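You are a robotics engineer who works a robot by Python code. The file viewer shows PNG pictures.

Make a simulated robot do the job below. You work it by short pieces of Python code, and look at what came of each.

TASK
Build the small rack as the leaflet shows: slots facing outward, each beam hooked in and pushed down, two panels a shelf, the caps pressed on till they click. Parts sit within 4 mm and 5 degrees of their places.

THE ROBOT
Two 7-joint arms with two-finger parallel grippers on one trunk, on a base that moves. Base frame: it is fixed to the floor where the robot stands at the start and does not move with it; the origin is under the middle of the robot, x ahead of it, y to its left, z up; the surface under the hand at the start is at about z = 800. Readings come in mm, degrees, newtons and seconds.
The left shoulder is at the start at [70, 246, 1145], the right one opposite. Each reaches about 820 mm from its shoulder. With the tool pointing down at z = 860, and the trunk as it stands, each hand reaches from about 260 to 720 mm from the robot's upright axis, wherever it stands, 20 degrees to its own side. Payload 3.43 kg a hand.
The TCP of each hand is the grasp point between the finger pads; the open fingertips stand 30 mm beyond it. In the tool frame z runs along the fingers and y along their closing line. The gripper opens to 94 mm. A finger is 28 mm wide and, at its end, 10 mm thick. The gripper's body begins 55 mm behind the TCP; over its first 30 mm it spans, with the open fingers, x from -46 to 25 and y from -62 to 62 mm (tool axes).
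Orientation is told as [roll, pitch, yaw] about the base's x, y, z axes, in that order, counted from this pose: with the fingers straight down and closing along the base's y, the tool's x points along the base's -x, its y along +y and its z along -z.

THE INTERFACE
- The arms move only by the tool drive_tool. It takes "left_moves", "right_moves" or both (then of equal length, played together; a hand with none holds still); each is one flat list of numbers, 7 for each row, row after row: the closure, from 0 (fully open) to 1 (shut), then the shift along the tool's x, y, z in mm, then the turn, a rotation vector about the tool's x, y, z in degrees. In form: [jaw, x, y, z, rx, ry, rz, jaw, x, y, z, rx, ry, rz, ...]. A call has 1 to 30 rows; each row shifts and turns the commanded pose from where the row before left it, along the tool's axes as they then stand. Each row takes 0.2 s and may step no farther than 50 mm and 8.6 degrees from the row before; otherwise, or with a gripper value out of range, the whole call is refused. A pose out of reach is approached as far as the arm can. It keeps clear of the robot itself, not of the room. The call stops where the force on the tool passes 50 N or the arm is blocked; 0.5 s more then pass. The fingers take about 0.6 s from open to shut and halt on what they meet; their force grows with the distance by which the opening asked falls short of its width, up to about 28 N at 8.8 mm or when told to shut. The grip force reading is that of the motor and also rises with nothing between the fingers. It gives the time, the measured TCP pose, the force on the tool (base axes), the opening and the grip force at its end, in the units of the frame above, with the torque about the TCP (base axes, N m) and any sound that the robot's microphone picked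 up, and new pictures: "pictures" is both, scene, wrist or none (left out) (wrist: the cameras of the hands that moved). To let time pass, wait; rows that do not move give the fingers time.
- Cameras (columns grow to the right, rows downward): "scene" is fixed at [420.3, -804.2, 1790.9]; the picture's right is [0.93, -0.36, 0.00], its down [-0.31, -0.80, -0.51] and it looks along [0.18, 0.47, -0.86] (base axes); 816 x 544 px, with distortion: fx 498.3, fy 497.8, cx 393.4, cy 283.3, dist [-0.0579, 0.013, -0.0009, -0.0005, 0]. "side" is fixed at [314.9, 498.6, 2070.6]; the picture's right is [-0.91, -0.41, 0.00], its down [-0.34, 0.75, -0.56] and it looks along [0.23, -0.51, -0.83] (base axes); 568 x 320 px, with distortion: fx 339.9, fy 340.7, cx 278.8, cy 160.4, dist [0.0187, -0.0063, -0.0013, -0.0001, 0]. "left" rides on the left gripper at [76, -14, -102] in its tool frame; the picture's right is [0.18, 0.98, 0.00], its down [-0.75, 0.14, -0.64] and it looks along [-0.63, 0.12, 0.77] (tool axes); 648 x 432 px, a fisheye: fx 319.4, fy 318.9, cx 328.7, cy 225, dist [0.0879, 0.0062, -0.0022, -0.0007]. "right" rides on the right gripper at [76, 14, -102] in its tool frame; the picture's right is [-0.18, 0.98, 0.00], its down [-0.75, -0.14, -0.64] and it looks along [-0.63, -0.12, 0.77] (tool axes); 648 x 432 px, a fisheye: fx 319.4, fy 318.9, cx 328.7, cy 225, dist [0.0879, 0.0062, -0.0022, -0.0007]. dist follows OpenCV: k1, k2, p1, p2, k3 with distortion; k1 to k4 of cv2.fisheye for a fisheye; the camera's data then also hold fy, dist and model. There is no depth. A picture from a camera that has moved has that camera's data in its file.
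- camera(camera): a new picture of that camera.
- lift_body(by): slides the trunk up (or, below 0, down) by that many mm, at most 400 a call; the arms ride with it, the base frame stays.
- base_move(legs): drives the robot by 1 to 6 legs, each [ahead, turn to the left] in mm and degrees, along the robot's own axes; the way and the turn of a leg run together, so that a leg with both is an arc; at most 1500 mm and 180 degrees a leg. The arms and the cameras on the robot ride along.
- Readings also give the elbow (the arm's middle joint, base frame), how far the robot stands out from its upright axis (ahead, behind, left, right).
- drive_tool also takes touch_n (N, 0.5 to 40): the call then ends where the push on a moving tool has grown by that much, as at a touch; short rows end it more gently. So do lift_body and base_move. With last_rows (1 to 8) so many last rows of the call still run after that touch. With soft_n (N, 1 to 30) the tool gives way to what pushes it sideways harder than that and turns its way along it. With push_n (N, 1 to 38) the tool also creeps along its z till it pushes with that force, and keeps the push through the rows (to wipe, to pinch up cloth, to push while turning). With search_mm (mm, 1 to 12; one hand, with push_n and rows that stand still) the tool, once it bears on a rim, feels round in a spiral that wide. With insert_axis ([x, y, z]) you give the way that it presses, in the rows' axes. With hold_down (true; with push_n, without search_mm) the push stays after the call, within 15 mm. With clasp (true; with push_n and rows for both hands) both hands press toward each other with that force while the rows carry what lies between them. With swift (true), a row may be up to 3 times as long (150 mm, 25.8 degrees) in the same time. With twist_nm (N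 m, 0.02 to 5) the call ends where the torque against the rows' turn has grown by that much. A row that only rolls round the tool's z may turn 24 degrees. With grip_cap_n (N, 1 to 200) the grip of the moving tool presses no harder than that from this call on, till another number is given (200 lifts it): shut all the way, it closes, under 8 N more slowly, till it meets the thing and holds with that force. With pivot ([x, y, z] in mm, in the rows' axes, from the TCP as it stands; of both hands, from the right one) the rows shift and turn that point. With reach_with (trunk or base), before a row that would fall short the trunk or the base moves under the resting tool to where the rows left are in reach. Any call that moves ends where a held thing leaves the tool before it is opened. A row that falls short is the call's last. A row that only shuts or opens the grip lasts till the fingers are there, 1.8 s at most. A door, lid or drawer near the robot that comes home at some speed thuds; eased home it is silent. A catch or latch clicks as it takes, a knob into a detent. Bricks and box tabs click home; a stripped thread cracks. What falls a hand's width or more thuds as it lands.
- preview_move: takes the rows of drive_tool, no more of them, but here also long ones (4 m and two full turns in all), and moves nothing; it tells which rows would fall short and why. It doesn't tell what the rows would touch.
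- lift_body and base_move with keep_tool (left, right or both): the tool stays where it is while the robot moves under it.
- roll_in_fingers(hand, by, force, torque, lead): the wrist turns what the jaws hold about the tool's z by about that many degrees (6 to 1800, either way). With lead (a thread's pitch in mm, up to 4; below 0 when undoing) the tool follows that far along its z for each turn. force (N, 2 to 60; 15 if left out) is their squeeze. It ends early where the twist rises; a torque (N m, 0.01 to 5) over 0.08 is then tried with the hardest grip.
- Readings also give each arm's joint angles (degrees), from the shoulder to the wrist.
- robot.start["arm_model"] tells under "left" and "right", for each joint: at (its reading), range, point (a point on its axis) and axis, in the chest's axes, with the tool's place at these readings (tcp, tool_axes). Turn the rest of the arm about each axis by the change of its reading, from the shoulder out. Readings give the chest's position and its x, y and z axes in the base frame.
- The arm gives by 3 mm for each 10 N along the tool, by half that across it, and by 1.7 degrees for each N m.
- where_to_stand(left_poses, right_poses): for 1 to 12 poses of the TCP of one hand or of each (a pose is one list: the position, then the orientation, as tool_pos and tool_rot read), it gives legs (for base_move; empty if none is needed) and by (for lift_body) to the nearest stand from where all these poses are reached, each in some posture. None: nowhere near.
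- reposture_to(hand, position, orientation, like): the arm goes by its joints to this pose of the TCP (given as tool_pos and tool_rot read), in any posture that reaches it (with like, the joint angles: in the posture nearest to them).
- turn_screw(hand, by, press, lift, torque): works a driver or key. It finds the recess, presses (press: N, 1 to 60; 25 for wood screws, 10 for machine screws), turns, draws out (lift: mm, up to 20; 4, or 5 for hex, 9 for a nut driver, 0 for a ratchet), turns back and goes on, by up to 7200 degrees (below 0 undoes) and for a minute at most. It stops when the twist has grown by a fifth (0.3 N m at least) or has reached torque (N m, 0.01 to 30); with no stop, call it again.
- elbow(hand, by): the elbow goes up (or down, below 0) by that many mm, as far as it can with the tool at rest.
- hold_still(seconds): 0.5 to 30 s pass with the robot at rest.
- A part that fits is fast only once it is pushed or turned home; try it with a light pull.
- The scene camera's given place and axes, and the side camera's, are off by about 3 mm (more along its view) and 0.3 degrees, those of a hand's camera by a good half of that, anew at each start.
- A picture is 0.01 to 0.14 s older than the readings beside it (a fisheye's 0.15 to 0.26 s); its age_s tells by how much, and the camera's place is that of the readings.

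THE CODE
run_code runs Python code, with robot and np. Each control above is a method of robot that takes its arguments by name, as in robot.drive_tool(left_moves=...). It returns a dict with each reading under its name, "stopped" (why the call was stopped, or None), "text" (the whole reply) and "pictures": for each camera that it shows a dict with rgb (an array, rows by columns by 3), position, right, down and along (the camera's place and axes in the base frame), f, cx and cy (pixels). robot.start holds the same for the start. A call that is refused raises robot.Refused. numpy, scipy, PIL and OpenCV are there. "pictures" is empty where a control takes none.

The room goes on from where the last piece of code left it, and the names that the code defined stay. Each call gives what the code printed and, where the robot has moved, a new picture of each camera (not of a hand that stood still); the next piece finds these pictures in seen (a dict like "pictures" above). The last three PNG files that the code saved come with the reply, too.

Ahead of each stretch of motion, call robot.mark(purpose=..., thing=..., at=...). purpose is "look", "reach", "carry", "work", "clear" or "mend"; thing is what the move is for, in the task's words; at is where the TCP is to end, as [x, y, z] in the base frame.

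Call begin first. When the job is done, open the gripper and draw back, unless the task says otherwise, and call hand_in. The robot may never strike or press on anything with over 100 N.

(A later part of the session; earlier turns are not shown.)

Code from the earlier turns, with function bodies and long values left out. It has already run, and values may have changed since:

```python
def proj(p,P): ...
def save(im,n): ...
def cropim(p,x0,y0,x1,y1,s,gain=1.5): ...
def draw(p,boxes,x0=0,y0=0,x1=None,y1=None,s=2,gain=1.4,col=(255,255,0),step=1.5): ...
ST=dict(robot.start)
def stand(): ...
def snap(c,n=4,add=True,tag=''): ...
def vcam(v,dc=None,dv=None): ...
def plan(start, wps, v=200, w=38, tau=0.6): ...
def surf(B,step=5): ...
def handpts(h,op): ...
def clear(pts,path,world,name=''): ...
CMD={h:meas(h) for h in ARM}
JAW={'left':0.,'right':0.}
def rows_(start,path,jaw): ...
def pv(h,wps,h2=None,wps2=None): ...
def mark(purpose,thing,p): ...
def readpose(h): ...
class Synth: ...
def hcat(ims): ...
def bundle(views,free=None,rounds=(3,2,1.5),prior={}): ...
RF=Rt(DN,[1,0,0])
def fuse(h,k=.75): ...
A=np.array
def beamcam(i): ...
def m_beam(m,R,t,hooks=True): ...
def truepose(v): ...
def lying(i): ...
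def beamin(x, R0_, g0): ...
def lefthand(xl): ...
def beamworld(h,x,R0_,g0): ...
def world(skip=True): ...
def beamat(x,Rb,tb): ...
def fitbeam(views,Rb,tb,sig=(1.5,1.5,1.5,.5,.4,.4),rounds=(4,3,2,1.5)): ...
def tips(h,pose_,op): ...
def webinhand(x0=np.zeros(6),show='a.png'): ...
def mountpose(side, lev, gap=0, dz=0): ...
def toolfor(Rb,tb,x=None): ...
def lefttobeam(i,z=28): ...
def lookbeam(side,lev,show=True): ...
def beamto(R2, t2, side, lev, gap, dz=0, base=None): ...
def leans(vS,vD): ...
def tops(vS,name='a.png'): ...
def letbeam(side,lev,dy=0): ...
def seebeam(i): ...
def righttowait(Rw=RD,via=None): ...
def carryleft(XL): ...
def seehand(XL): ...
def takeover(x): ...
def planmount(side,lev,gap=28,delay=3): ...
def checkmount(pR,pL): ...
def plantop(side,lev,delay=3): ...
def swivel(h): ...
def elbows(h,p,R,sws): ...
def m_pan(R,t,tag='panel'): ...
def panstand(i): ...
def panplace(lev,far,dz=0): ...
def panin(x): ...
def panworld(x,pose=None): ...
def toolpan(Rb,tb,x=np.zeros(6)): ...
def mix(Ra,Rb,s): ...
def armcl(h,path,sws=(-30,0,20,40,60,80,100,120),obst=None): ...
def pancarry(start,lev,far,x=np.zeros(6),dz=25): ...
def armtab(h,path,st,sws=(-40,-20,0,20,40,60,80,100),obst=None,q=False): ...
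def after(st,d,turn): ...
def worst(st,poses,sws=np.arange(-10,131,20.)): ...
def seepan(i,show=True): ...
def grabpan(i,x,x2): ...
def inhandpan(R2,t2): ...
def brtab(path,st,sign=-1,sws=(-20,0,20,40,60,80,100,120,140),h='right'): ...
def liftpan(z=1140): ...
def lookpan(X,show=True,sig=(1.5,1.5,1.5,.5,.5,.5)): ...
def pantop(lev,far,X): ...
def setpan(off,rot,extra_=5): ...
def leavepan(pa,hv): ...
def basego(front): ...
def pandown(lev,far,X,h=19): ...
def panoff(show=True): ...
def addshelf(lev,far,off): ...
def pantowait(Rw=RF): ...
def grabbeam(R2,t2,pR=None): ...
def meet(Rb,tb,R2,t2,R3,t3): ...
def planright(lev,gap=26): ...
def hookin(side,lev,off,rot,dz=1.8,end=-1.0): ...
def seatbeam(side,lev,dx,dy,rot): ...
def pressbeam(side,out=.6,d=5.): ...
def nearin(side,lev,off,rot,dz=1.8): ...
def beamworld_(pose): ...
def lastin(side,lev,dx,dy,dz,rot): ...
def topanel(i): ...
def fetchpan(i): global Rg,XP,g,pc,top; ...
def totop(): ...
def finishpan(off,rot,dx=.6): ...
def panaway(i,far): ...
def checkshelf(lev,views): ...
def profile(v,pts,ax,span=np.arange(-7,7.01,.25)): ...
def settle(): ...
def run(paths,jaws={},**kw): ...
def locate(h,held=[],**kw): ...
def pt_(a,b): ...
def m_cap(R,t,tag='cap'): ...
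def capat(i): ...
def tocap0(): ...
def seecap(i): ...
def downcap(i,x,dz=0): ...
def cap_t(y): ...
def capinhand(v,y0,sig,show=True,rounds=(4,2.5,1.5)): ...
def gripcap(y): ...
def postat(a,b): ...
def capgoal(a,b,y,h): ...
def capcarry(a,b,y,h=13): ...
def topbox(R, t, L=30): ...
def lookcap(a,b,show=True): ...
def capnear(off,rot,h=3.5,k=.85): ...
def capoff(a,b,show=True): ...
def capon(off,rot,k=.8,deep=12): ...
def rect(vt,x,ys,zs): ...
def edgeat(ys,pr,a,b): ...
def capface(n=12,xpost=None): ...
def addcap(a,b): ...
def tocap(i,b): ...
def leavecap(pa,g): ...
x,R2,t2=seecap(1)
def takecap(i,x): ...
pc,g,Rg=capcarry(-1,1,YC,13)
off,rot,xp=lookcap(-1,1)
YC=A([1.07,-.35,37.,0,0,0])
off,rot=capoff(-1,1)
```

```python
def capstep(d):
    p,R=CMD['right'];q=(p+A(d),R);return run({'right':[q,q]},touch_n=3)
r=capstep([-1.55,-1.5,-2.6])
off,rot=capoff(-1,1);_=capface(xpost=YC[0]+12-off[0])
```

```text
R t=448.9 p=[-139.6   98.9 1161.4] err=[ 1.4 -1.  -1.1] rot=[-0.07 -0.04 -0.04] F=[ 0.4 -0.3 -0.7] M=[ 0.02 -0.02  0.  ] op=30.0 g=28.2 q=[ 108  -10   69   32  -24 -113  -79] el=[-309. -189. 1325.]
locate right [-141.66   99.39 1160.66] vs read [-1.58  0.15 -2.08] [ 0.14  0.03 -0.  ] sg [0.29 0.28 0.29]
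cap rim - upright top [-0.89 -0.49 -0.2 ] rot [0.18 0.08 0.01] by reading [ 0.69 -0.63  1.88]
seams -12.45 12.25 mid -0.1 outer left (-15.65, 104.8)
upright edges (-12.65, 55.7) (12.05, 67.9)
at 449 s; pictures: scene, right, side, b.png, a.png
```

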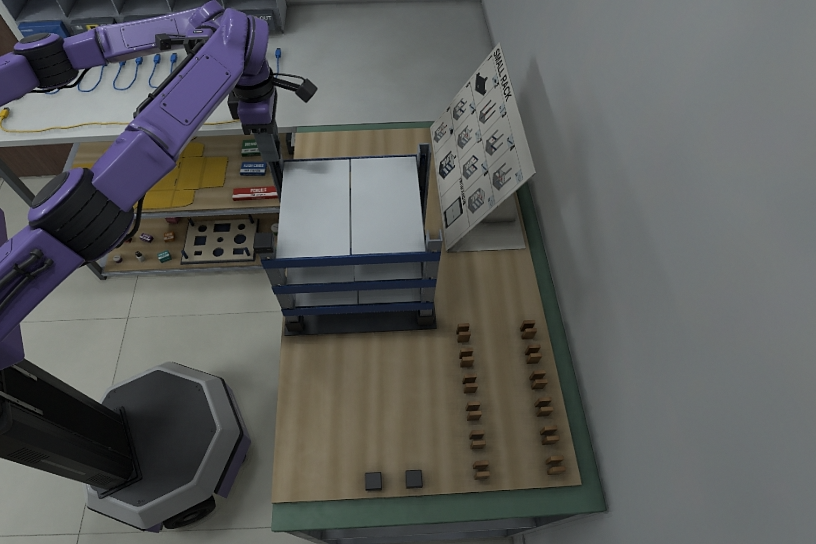

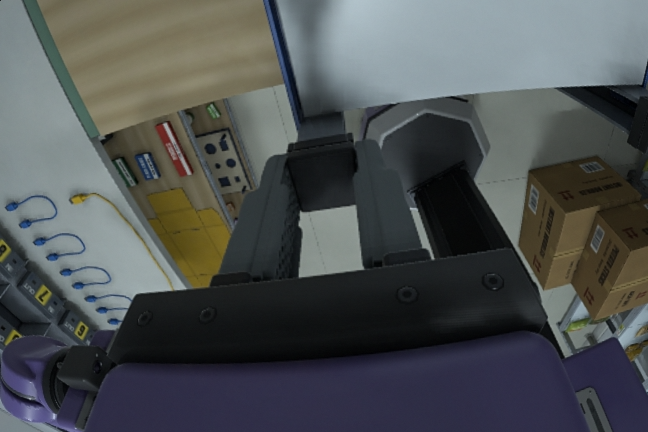

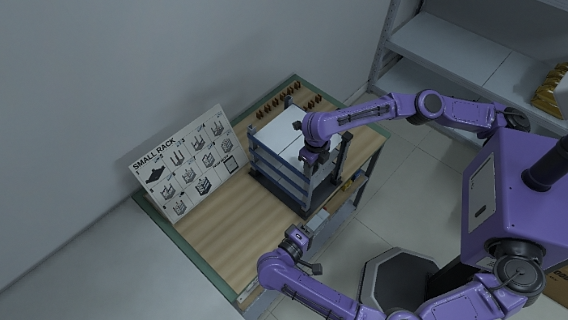

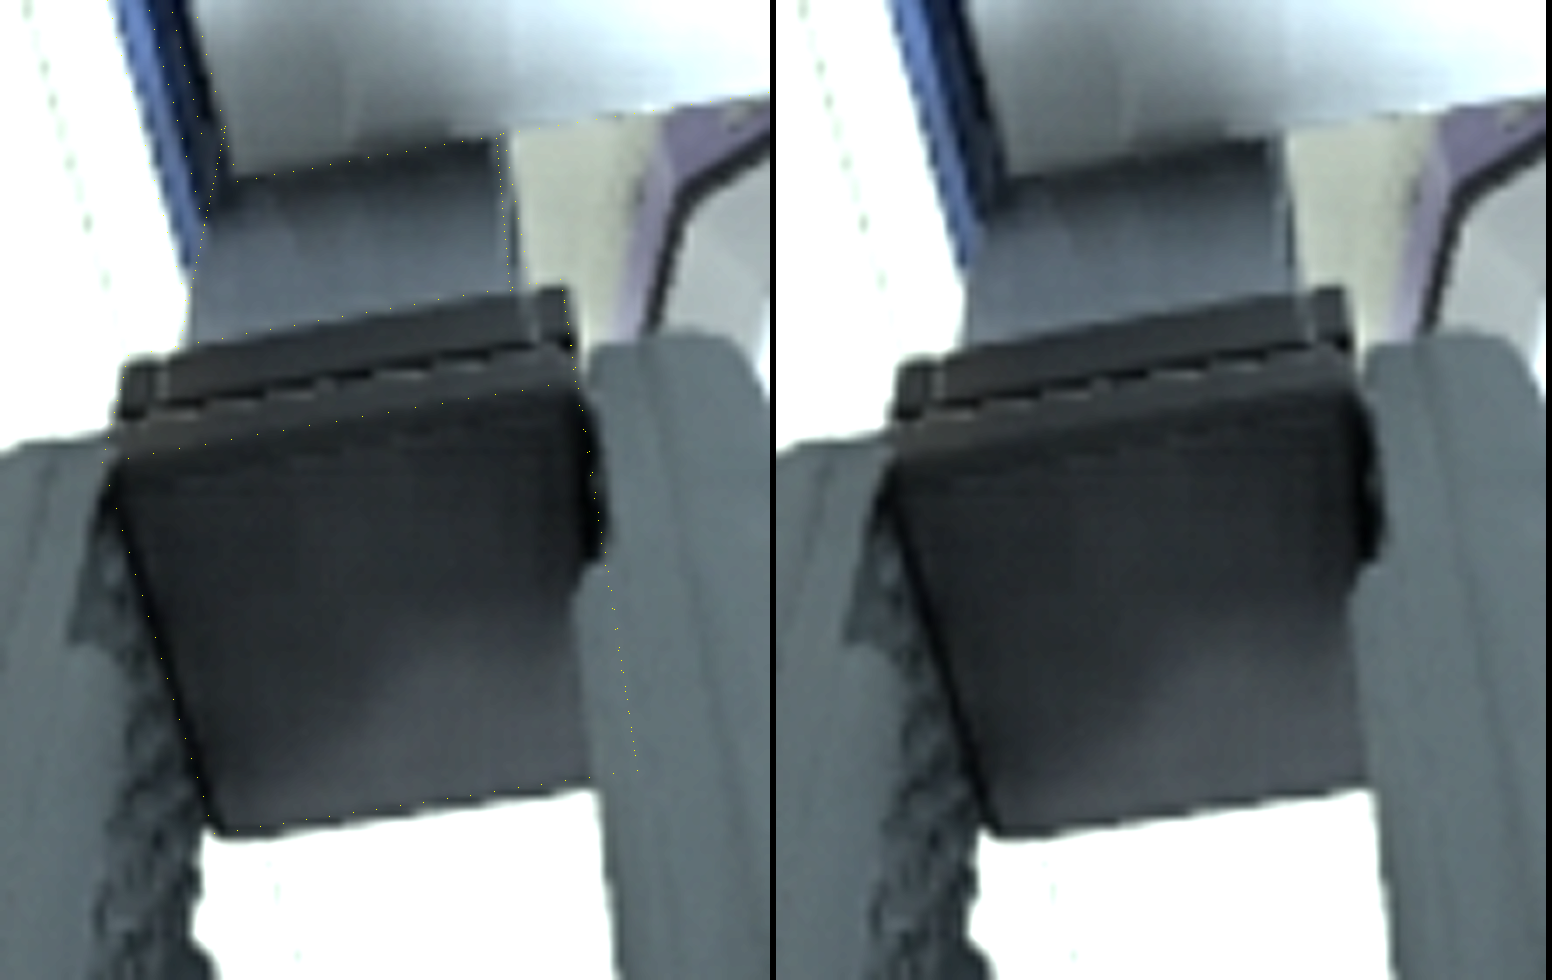

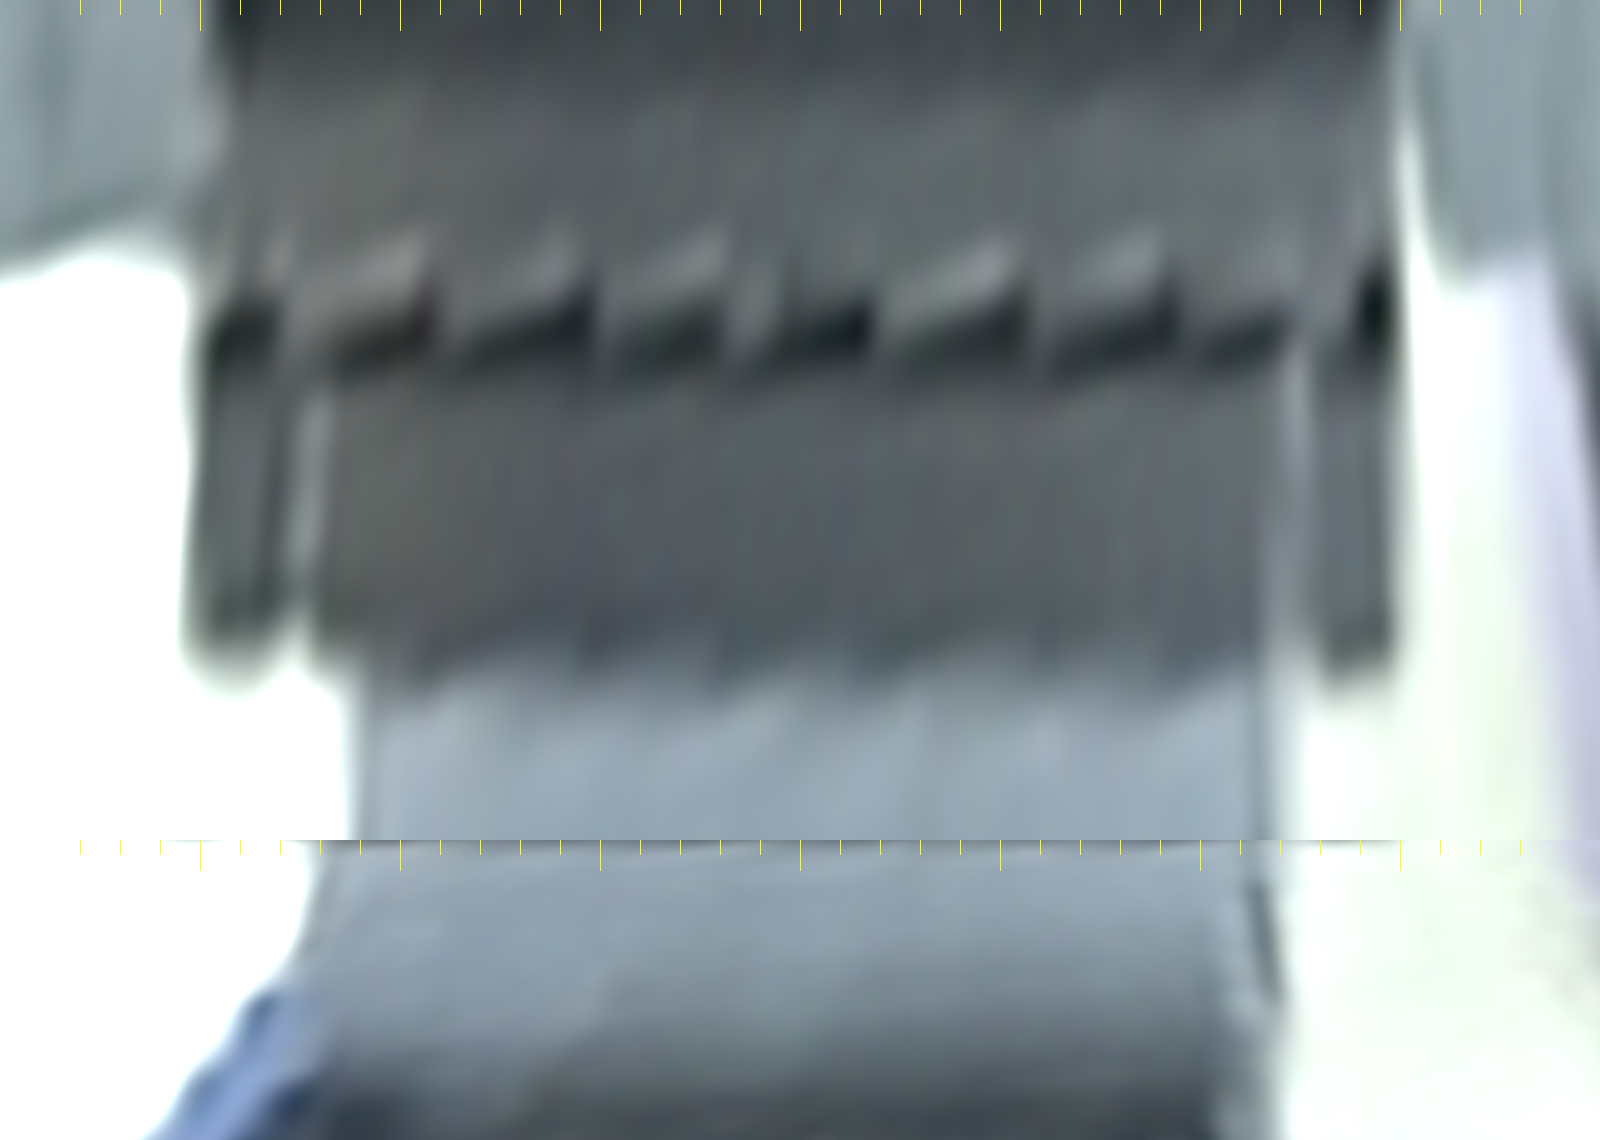

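```python
def cappress(dx=0,dy=0,gap=0):
    p,R=CMD['right'];mark('work','cap',p+[dx,dy,-gap-9.2])
    ds=[.8,2,3.2,4.5]+list(np.arange(6,gap+15.1,2))
    return run({'right':[(p+[dx*min(1,d/max(gap,2)),dy*min(1,d/max(gap,2)),-d],R) for d in ds]},touch_n=5)
r=cappress(.15,.15,0)
off,rot=capoff(-1,1)
```

```text
R t=451.4 p=[-139.5  100.  1150.9] err=[2.  0.5 0. ] rot=[-0.18 -0.08 -0.02] F=[ 0.3 -0.1 -1.7] M=[ 0.08 -0.09  0.01] op=30.0 g=28.1 q=[ 107  -10   68   33  -24 -111  -80] el=[-311. -188. 1320.]
   >> heard: snap
   >> stopped in row 9 (right hand): the force on the tool changed by as much as was asked; the commanded pose now lies on the row's line, as far along as the tool got
locate right [-140.84  100.53 1151.28] vs read [-1.67 -0.08 -0.01] [ 0.05  0.12 -0.06] sg [0.28 0.28 0.31]
cap rim - upright top [-0.09  0.57 -9.58] rot [ 0.06  0.1  -0.04] by reading [ 1.58  0.65 -9.57]
at 451 s; pictures: scene, right, side, b.png
```

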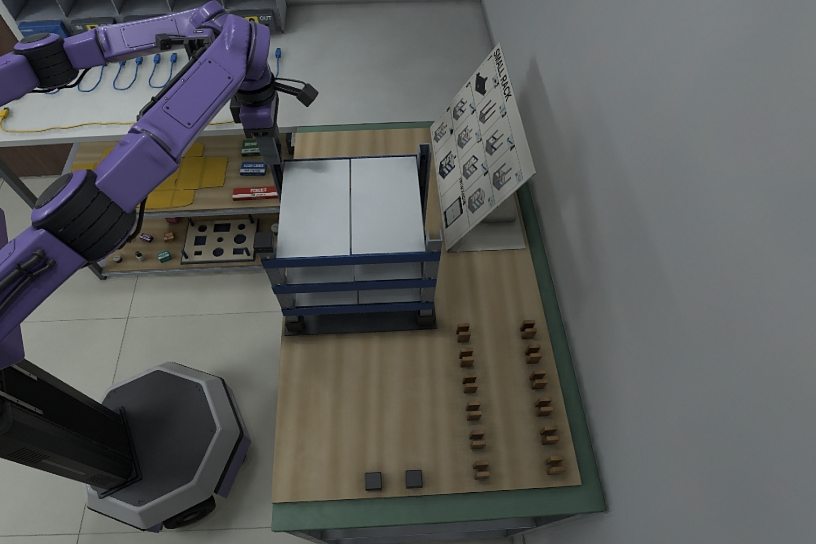

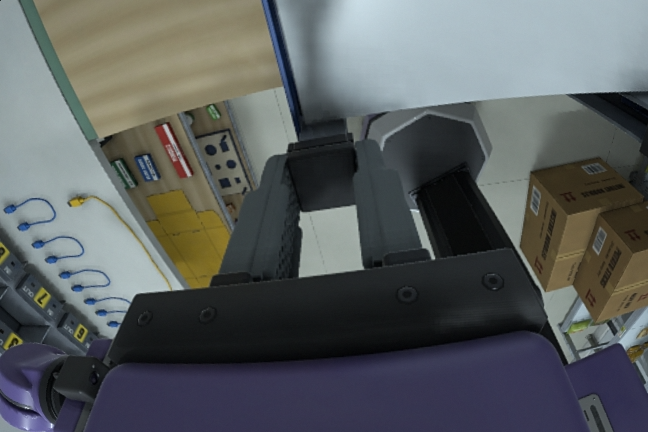

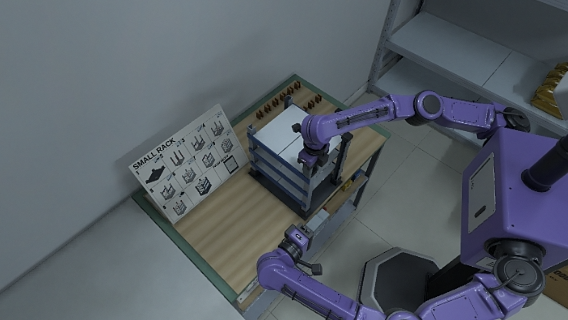

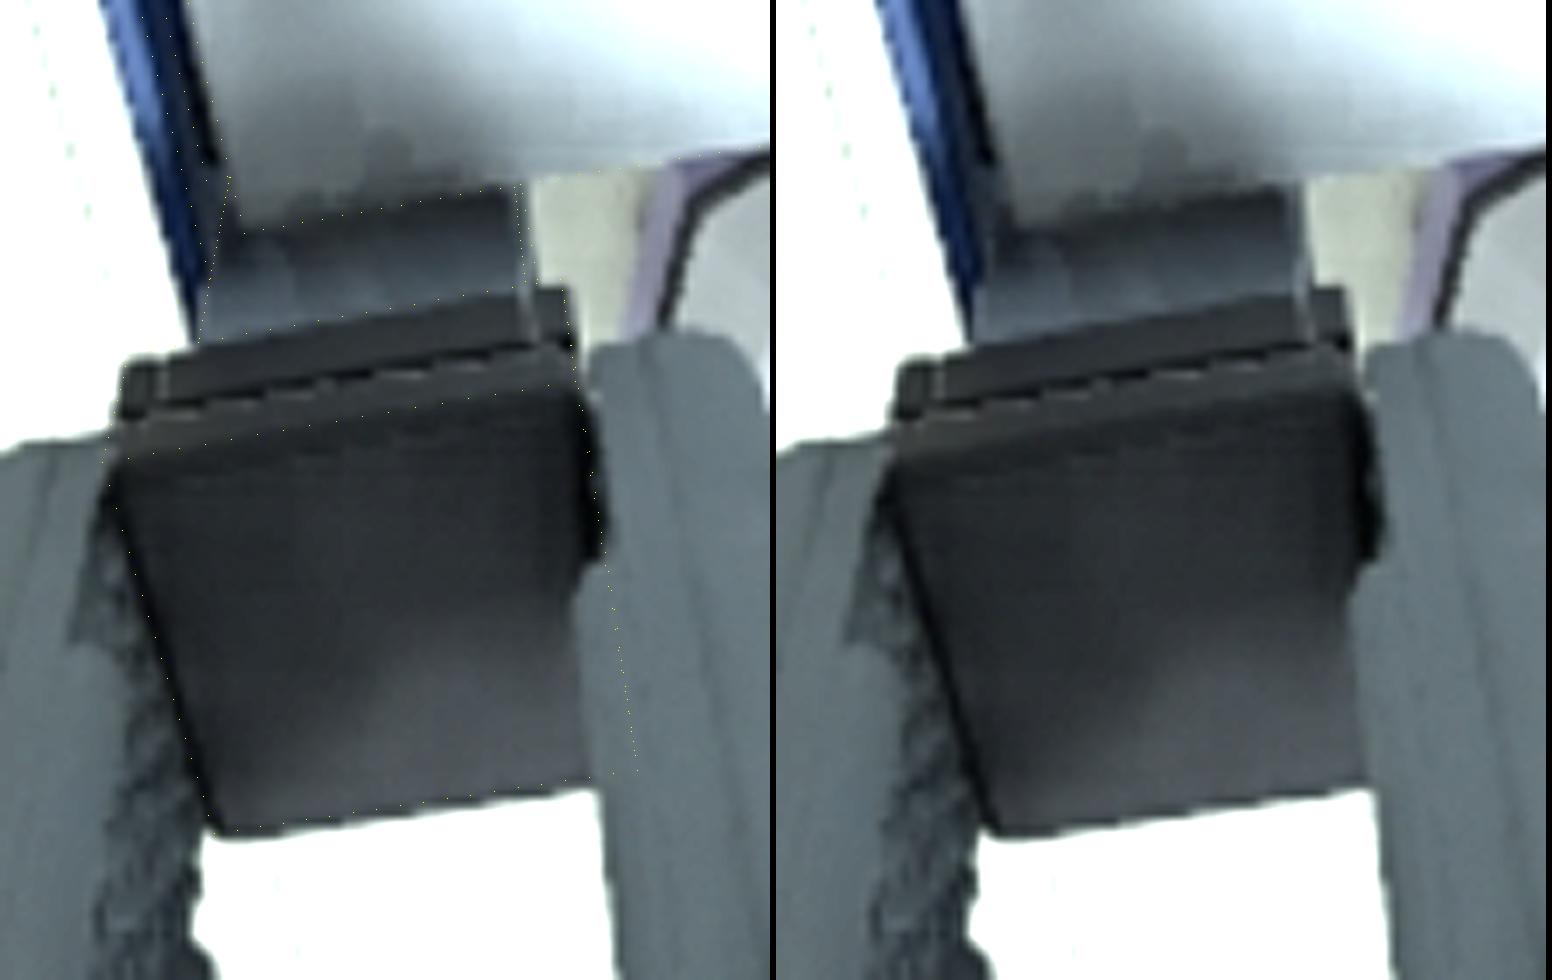

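```python
addcap(-1,1)
pa,g=tocap(2,1);print(len(pa));clear(handpts('right',46),pa,world(),'hand')
pr=robot.preview_move(right_moves=rows_(CMD['right'],pa[2::3]+[pa[-1],(g,RF)],JAW['right']))['text'];print(pr)
if 'every row is in reach' in pr:
    r=leavecap(pa,g)
    x,R2,t2=seecap(2);print(swivel('right'))
    vS=snap('scene',8,False);u=proj(vcam(vS),postat(-1,1)[None])[0].astype(int);bx=(u[0]-18,u[1]-18,u[0]+18,u[1]+22)
    save(hcat([draw(vcam(vS),world(),*bx,20,2.2),cropim(vS['p'],*bx,20,2.2)]),'c.png')
```

```text
22
clear hand 22 {'standing': (10.6, 0, [-8.0, 23.0, 30.0]), 'capon': (7.4, 0, [-8.0, 23.0, 30.0]), 'cap': (24.7, 21, [-14.0, -23.0, 30.0])}
every row is in reach
R t=451.9 p=[-140.   100.7 1151. ] err=[ 0.9  0.2 -0.3] rot=[-0.56 -0.1   0.23] F=[ 0.1 -0.5 -0.7] M=[-0.01 -0.   -0.01] op=46.8 g=0.1 q=[ 107  -10   68   32  -24 -112  -79] el=[-311. -187. 1320.]
   >> left_mean force: [-0.33, -0.53, -0.22]
   >> right_mean force: [-0.24, -0.07, -0.58]
R t=456.9 p=[  17.4 -436.7  883.4] err=[ 0.4 -4.1  5.4] rot=[-0.5 -0.   0. ] F=[-0.3  0.2  0.5] M=[ 0.02 -0.   -0.02] op=46.8 g=0.1 q=[  86   59   62   59  -54  -73 -138] el=[-272. -513. 1226.]
locate right [  16.01 -437.12  883.12] vs read [-0.89 -0.32 -0.44] [-0.09  0.03 -0.07] sg [0.21 0.39 0.4 ]
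fit [-3.16  1.28 -5.19  0.   -0.    0.05] +- [0.35 0.18 0.74 0.02 0.02 0.42] n [74] med 0.11
tool - cap [ 2.14 -5.87 79.36] [-0.57 -0.   -0.17]
(np.float64(118.0), np.float64(2.3166359864606467))
at 457 s; pictures: scene, right, side, a.png, b.png, c.png
```

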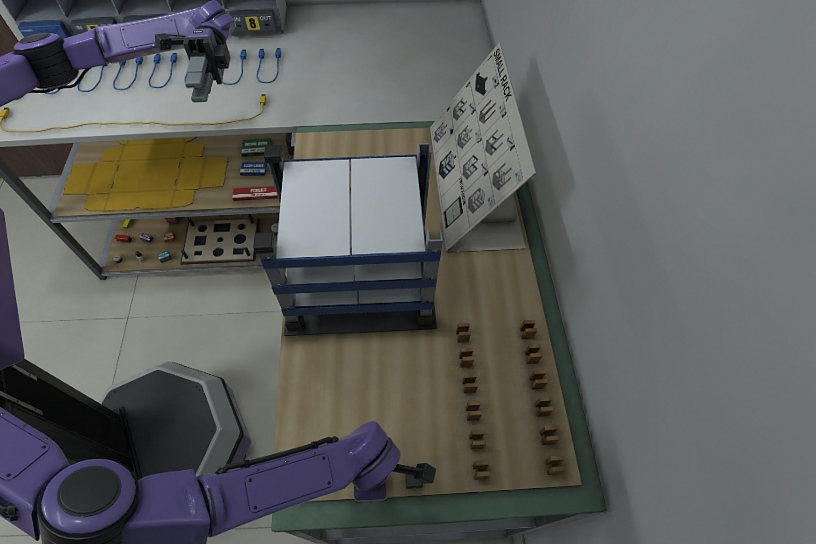

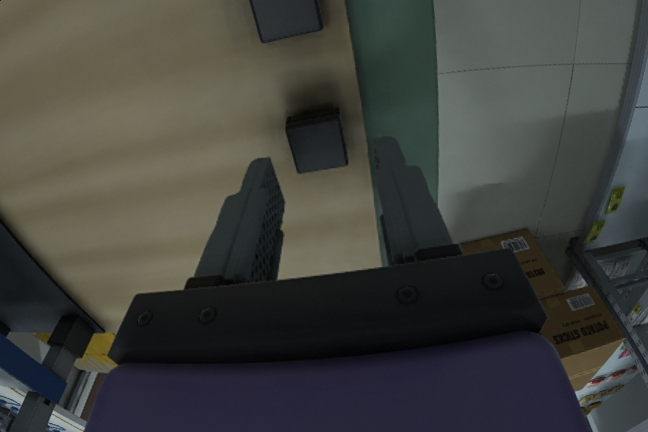

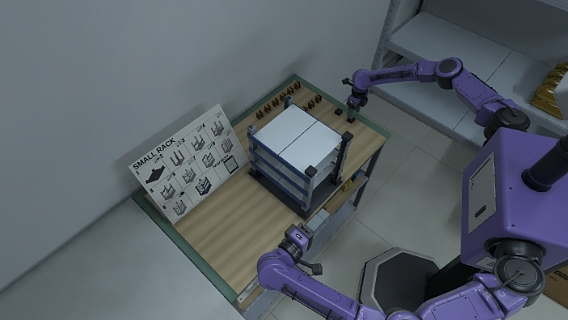

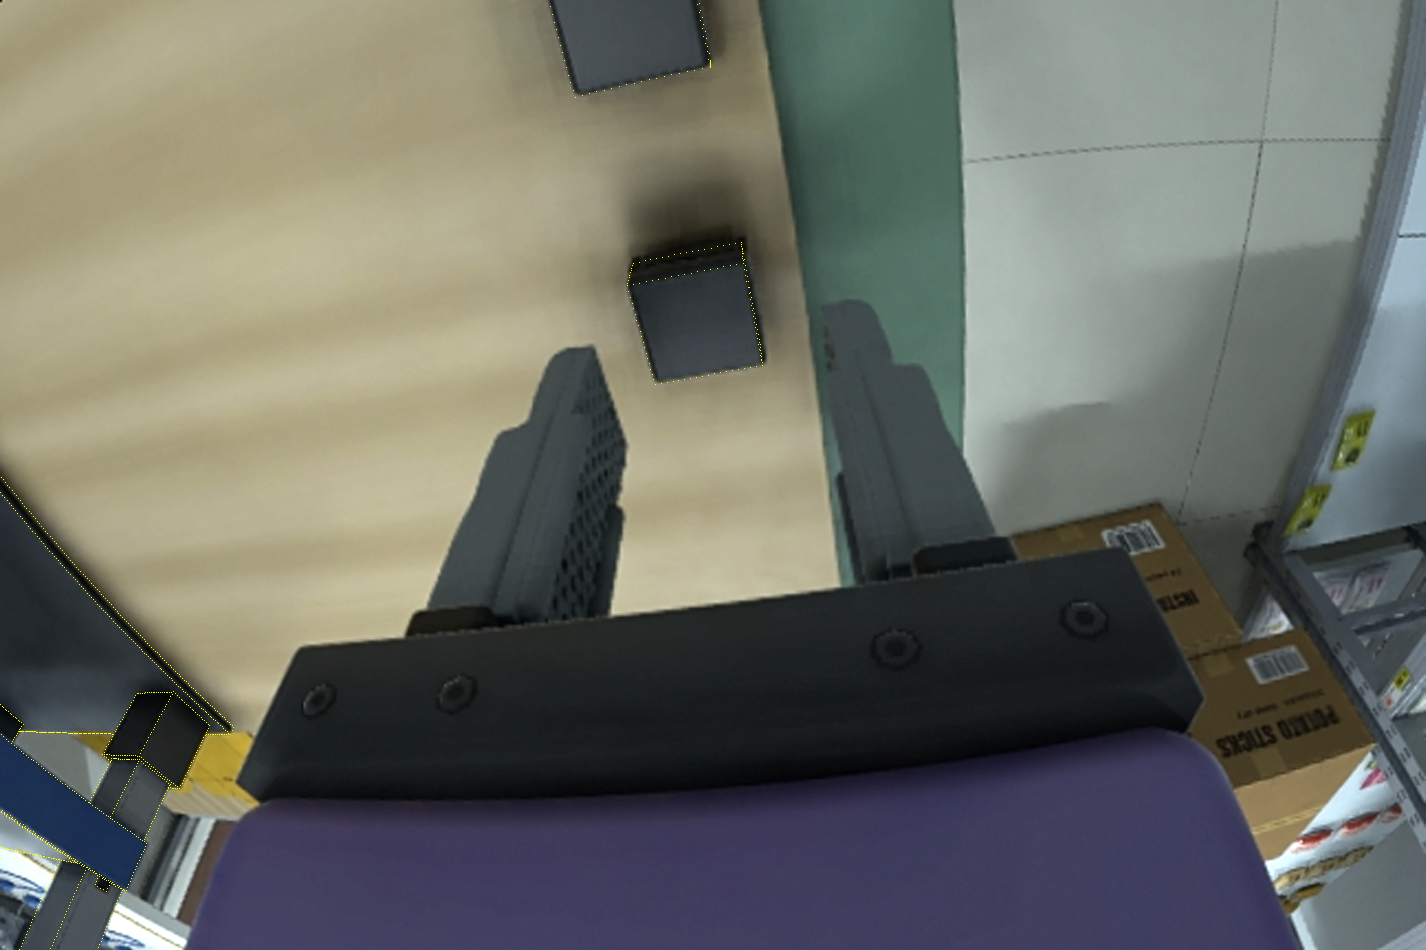

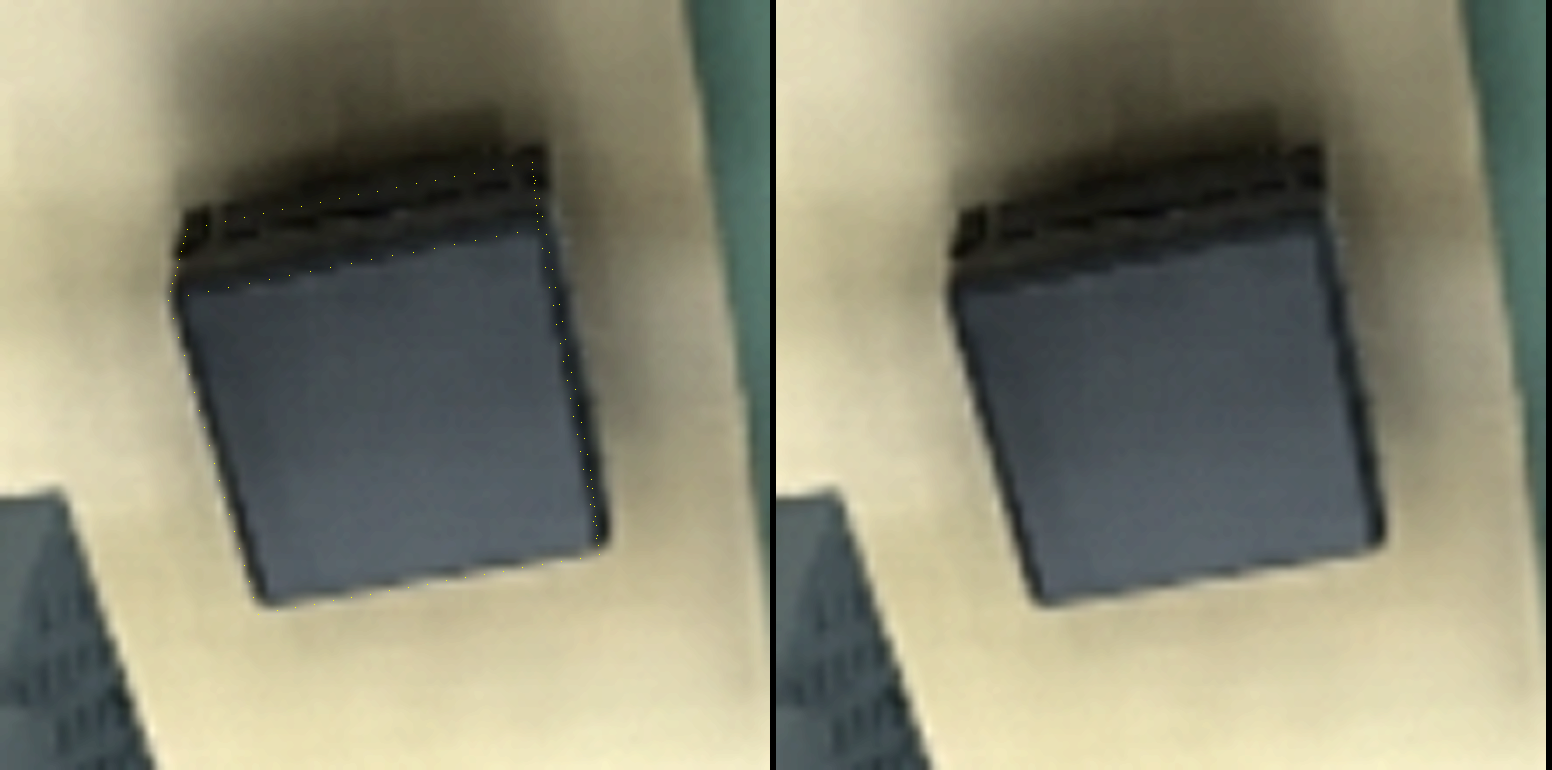

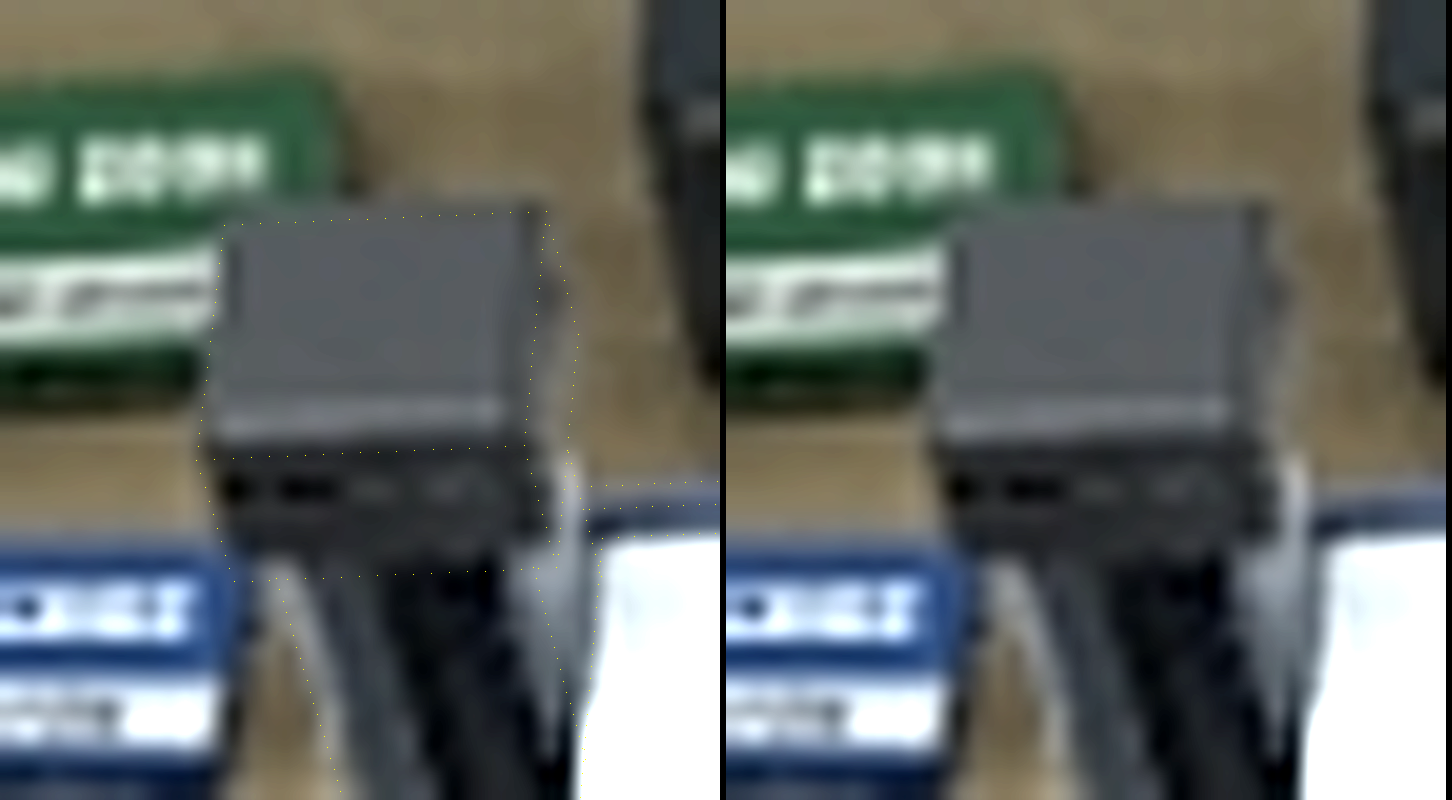

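```python
x=A([.2,-.1,0,0,0,0.])
def takecap(i,x):
    t,v,y=downcap(i,x,0);zl=v['true'][0][2]-t[2];zr=CMD['right'][0][2]-t[2]
    if max(abs(y[0]),abs(y[1]))>4 or not 32<zl<38: print('check');return None
    p,R=CMD['right'];q=(p,R)
    r=run({'right':[q,q,q]},{'right':[1.]});CMD['right']=readpose('right')
    v=snap('right',6,False);y0=A(y);y0[1]=0.3;y0[5]=0
    y2=capinhand(v,y0,[1,.5,1,.3,.5,.5]);z=.4*(y[2]+1.2)+.4*(zl+.7)+.2*(zr+.3)
    Y=A([y2[0]-.52*(z-y2[2])+.3,0,z,0,0,0]);print('YC',Y);return Y
YC=takecap(2,x)
def caplift(a,b,y):
    p,R=CMD['right'];g,Rg=capgoal(a,b,y,45);bx,by,hd,zc=stand();d=(-486-bx)/np.cos(np.radians(hd));hv=g-d*A([np.cos(np.radians(hd)),np.sin(np.radians(hd)),0])
    w=[(p+[0,3,45],R,130),(A([(p[0]+hv[0])/2,(p[1]+hv[1])/2-15,1080.]),Rg),(hv,Rg)]
    return plan(CMD['right'],w,v=230,w=38,tau=.5),hv,g,Rg
pc,hv,g,Rg=caplift(1,-1,YC);print(hv,g);clear(surf(cap_t(YC)),pc+[(hv+(g-hv)*s,Rg) for s in np.linspace(0,1,12)],world(),'cap');pv('right',pc[2::3]+[pc[-1]])
```

```text
R t=459.1 p=[  19.8 -428.8  843.8] err=[ 2.5  3.8 -0.2] rot=[ 0.   0.1 -0.1] F=[0.3 0.3 0. ] M=[ 0.01 -0.02  0.01] op=46.8 g=0.1 q=[  80   54   62   52  -52  -68 -143] el=[-262. -493. 1203.]
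locate right [  17.29 -430.39  844.01] vs read [-1.65 -1.42 -0.79] [-0.09  0.06  0.01] sg [0.16 0.28 0.31]
tool - cap (located) [ 0.07  2.23 35.05] read [ 1.71  3.65 35.84]
fit [ 0.43  2.2  34.2  -0.01 -0.   -0.28] +- [0.16 0.04 0.24 0.05 0.05 0.17] n [143] med 0.08
R t=460.1 p=[  20.1 -428.7  843.4] err=[ 1.2  0.3 -1.4] rot=[-0.08  0.04  0.01] F=[-0.3  0.3  0.4] M=[0.01 0.   0.01] op=29.8 g=27.5 q=[  80   54   62   52  -52  -68 -143] el=[-263. -495. 1201.]
   >> left_mean force: [0.55, 0.16, -0.07]
   >> right_mean force: [0.09, -0.06, 0.14]
fit [ 0.45  0.3  32.92 -0.   -0.05  0.  ] +- [0.38 0.5  0.54 0.29 0.5  0.43] n [36] med 0.11
YC [-0.69  0.   35.68  0.    0.    0.  ]
[ -63.13 -194.61 1204.54] [ 141.09 -100.65 1204.54]
clear cap 26 {}
preview right every row is in reach
at 460 s; pictures: scene, right, side, b.png
```

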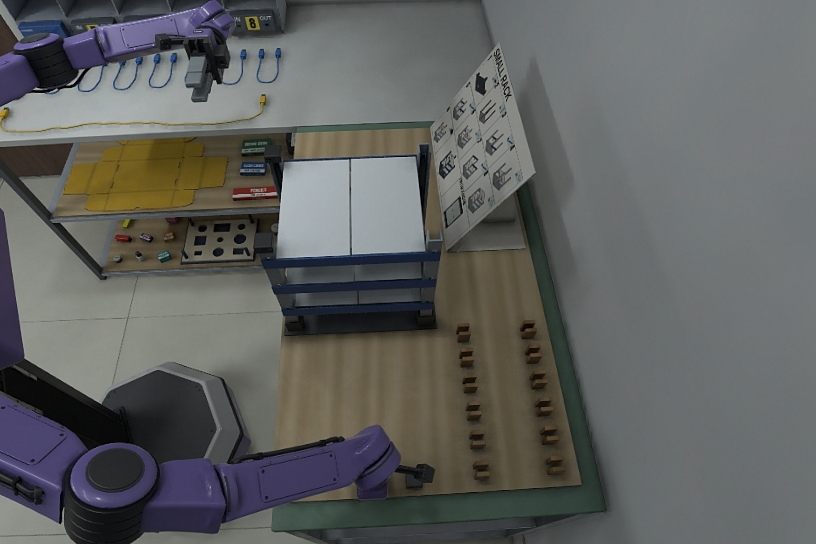

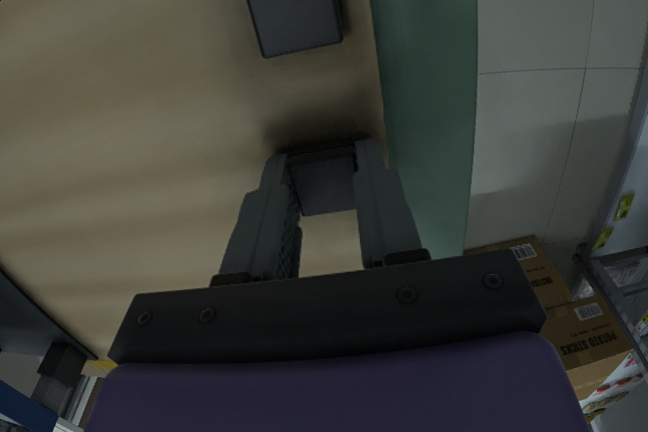

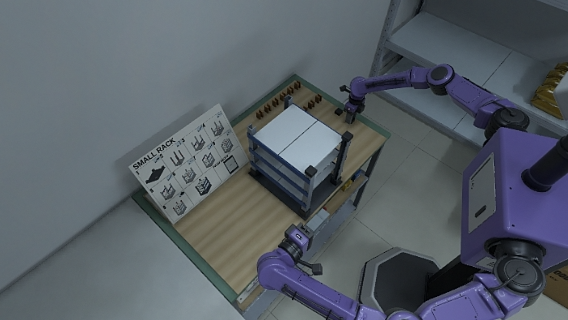

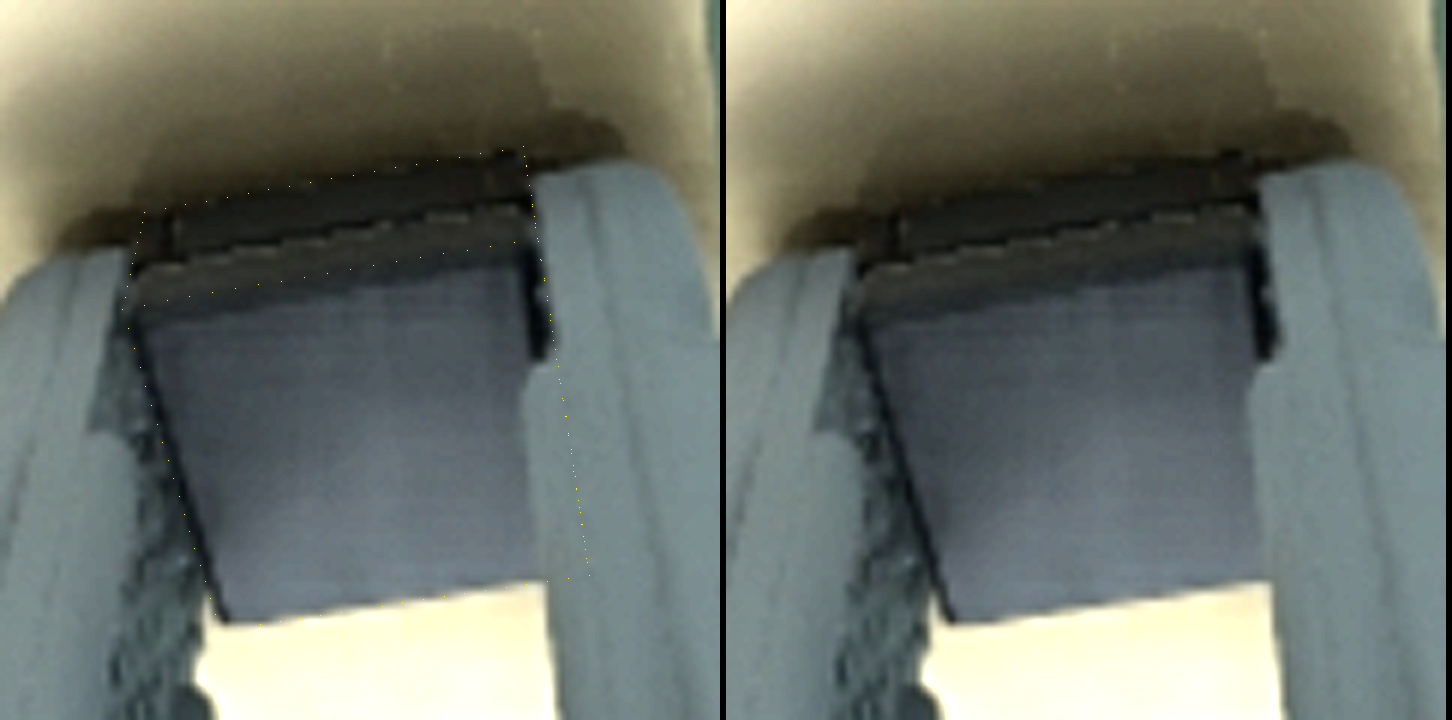

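```python
mark('carry','cap',g-[0,0,54])
r=run({'right':pc})
if not r['stopped'] and readpose('right')[0][2]>1195 and 28<ST['right_opening']<31:
    r=basego(True);settle()
    off,rot,xp=lookcap(1,-1)
    v=snap('right',4,False);save(cropim(v['p'],0,0,648,432,2,1.5),'a.png')
```

```text
R t=463.3 p=[ -66.8 -197.  1202.3] err=[-3.7 -2.4 -2.2] rot=[0.   0.   0.19] F=[-0.3  0.4  0.7] M=[-0.01 -0.   -0.01] op=29.8 g=28.8 q=[ 124   46   65   83  -30 -114  -85] el=[-273. -461. 1364.]
R t=465.1 p=[ 126.1 -111.6 1206.2] err=[-0.2  0.5 -0.7] rot=[-0.06 -0.04 -0.  ] F=[-0.1  0.4 -0.2] M=[ 0.02 -0.03 -0.01] op=29.8 g=27.9 q=[ 124   46   65   83  -30 -114  -85] el=[ -74. -376. 1366.]
leg 224.28568484781988 -0.20227800456261846 stand [-496.7  -88.7   24.4 1251. ] None
locate right [ 130.51 -109.68 1202.59] vs read [ 1.35  1.13 -1.95] [-0.    0.3  -0.13] sg [0.17 0.19 0.21]
fit [-0.24  0.05  0.19 -0.23] +- [0.17 0.09 0.37 0.35] n [61] med 0.18
cap rim - upright top [-10.37  -9.05  42.86] rot [ 0.05  0.04 -0.2 ]
at 466 s; pictures: scene, right, left, side, b.png, a.png
```

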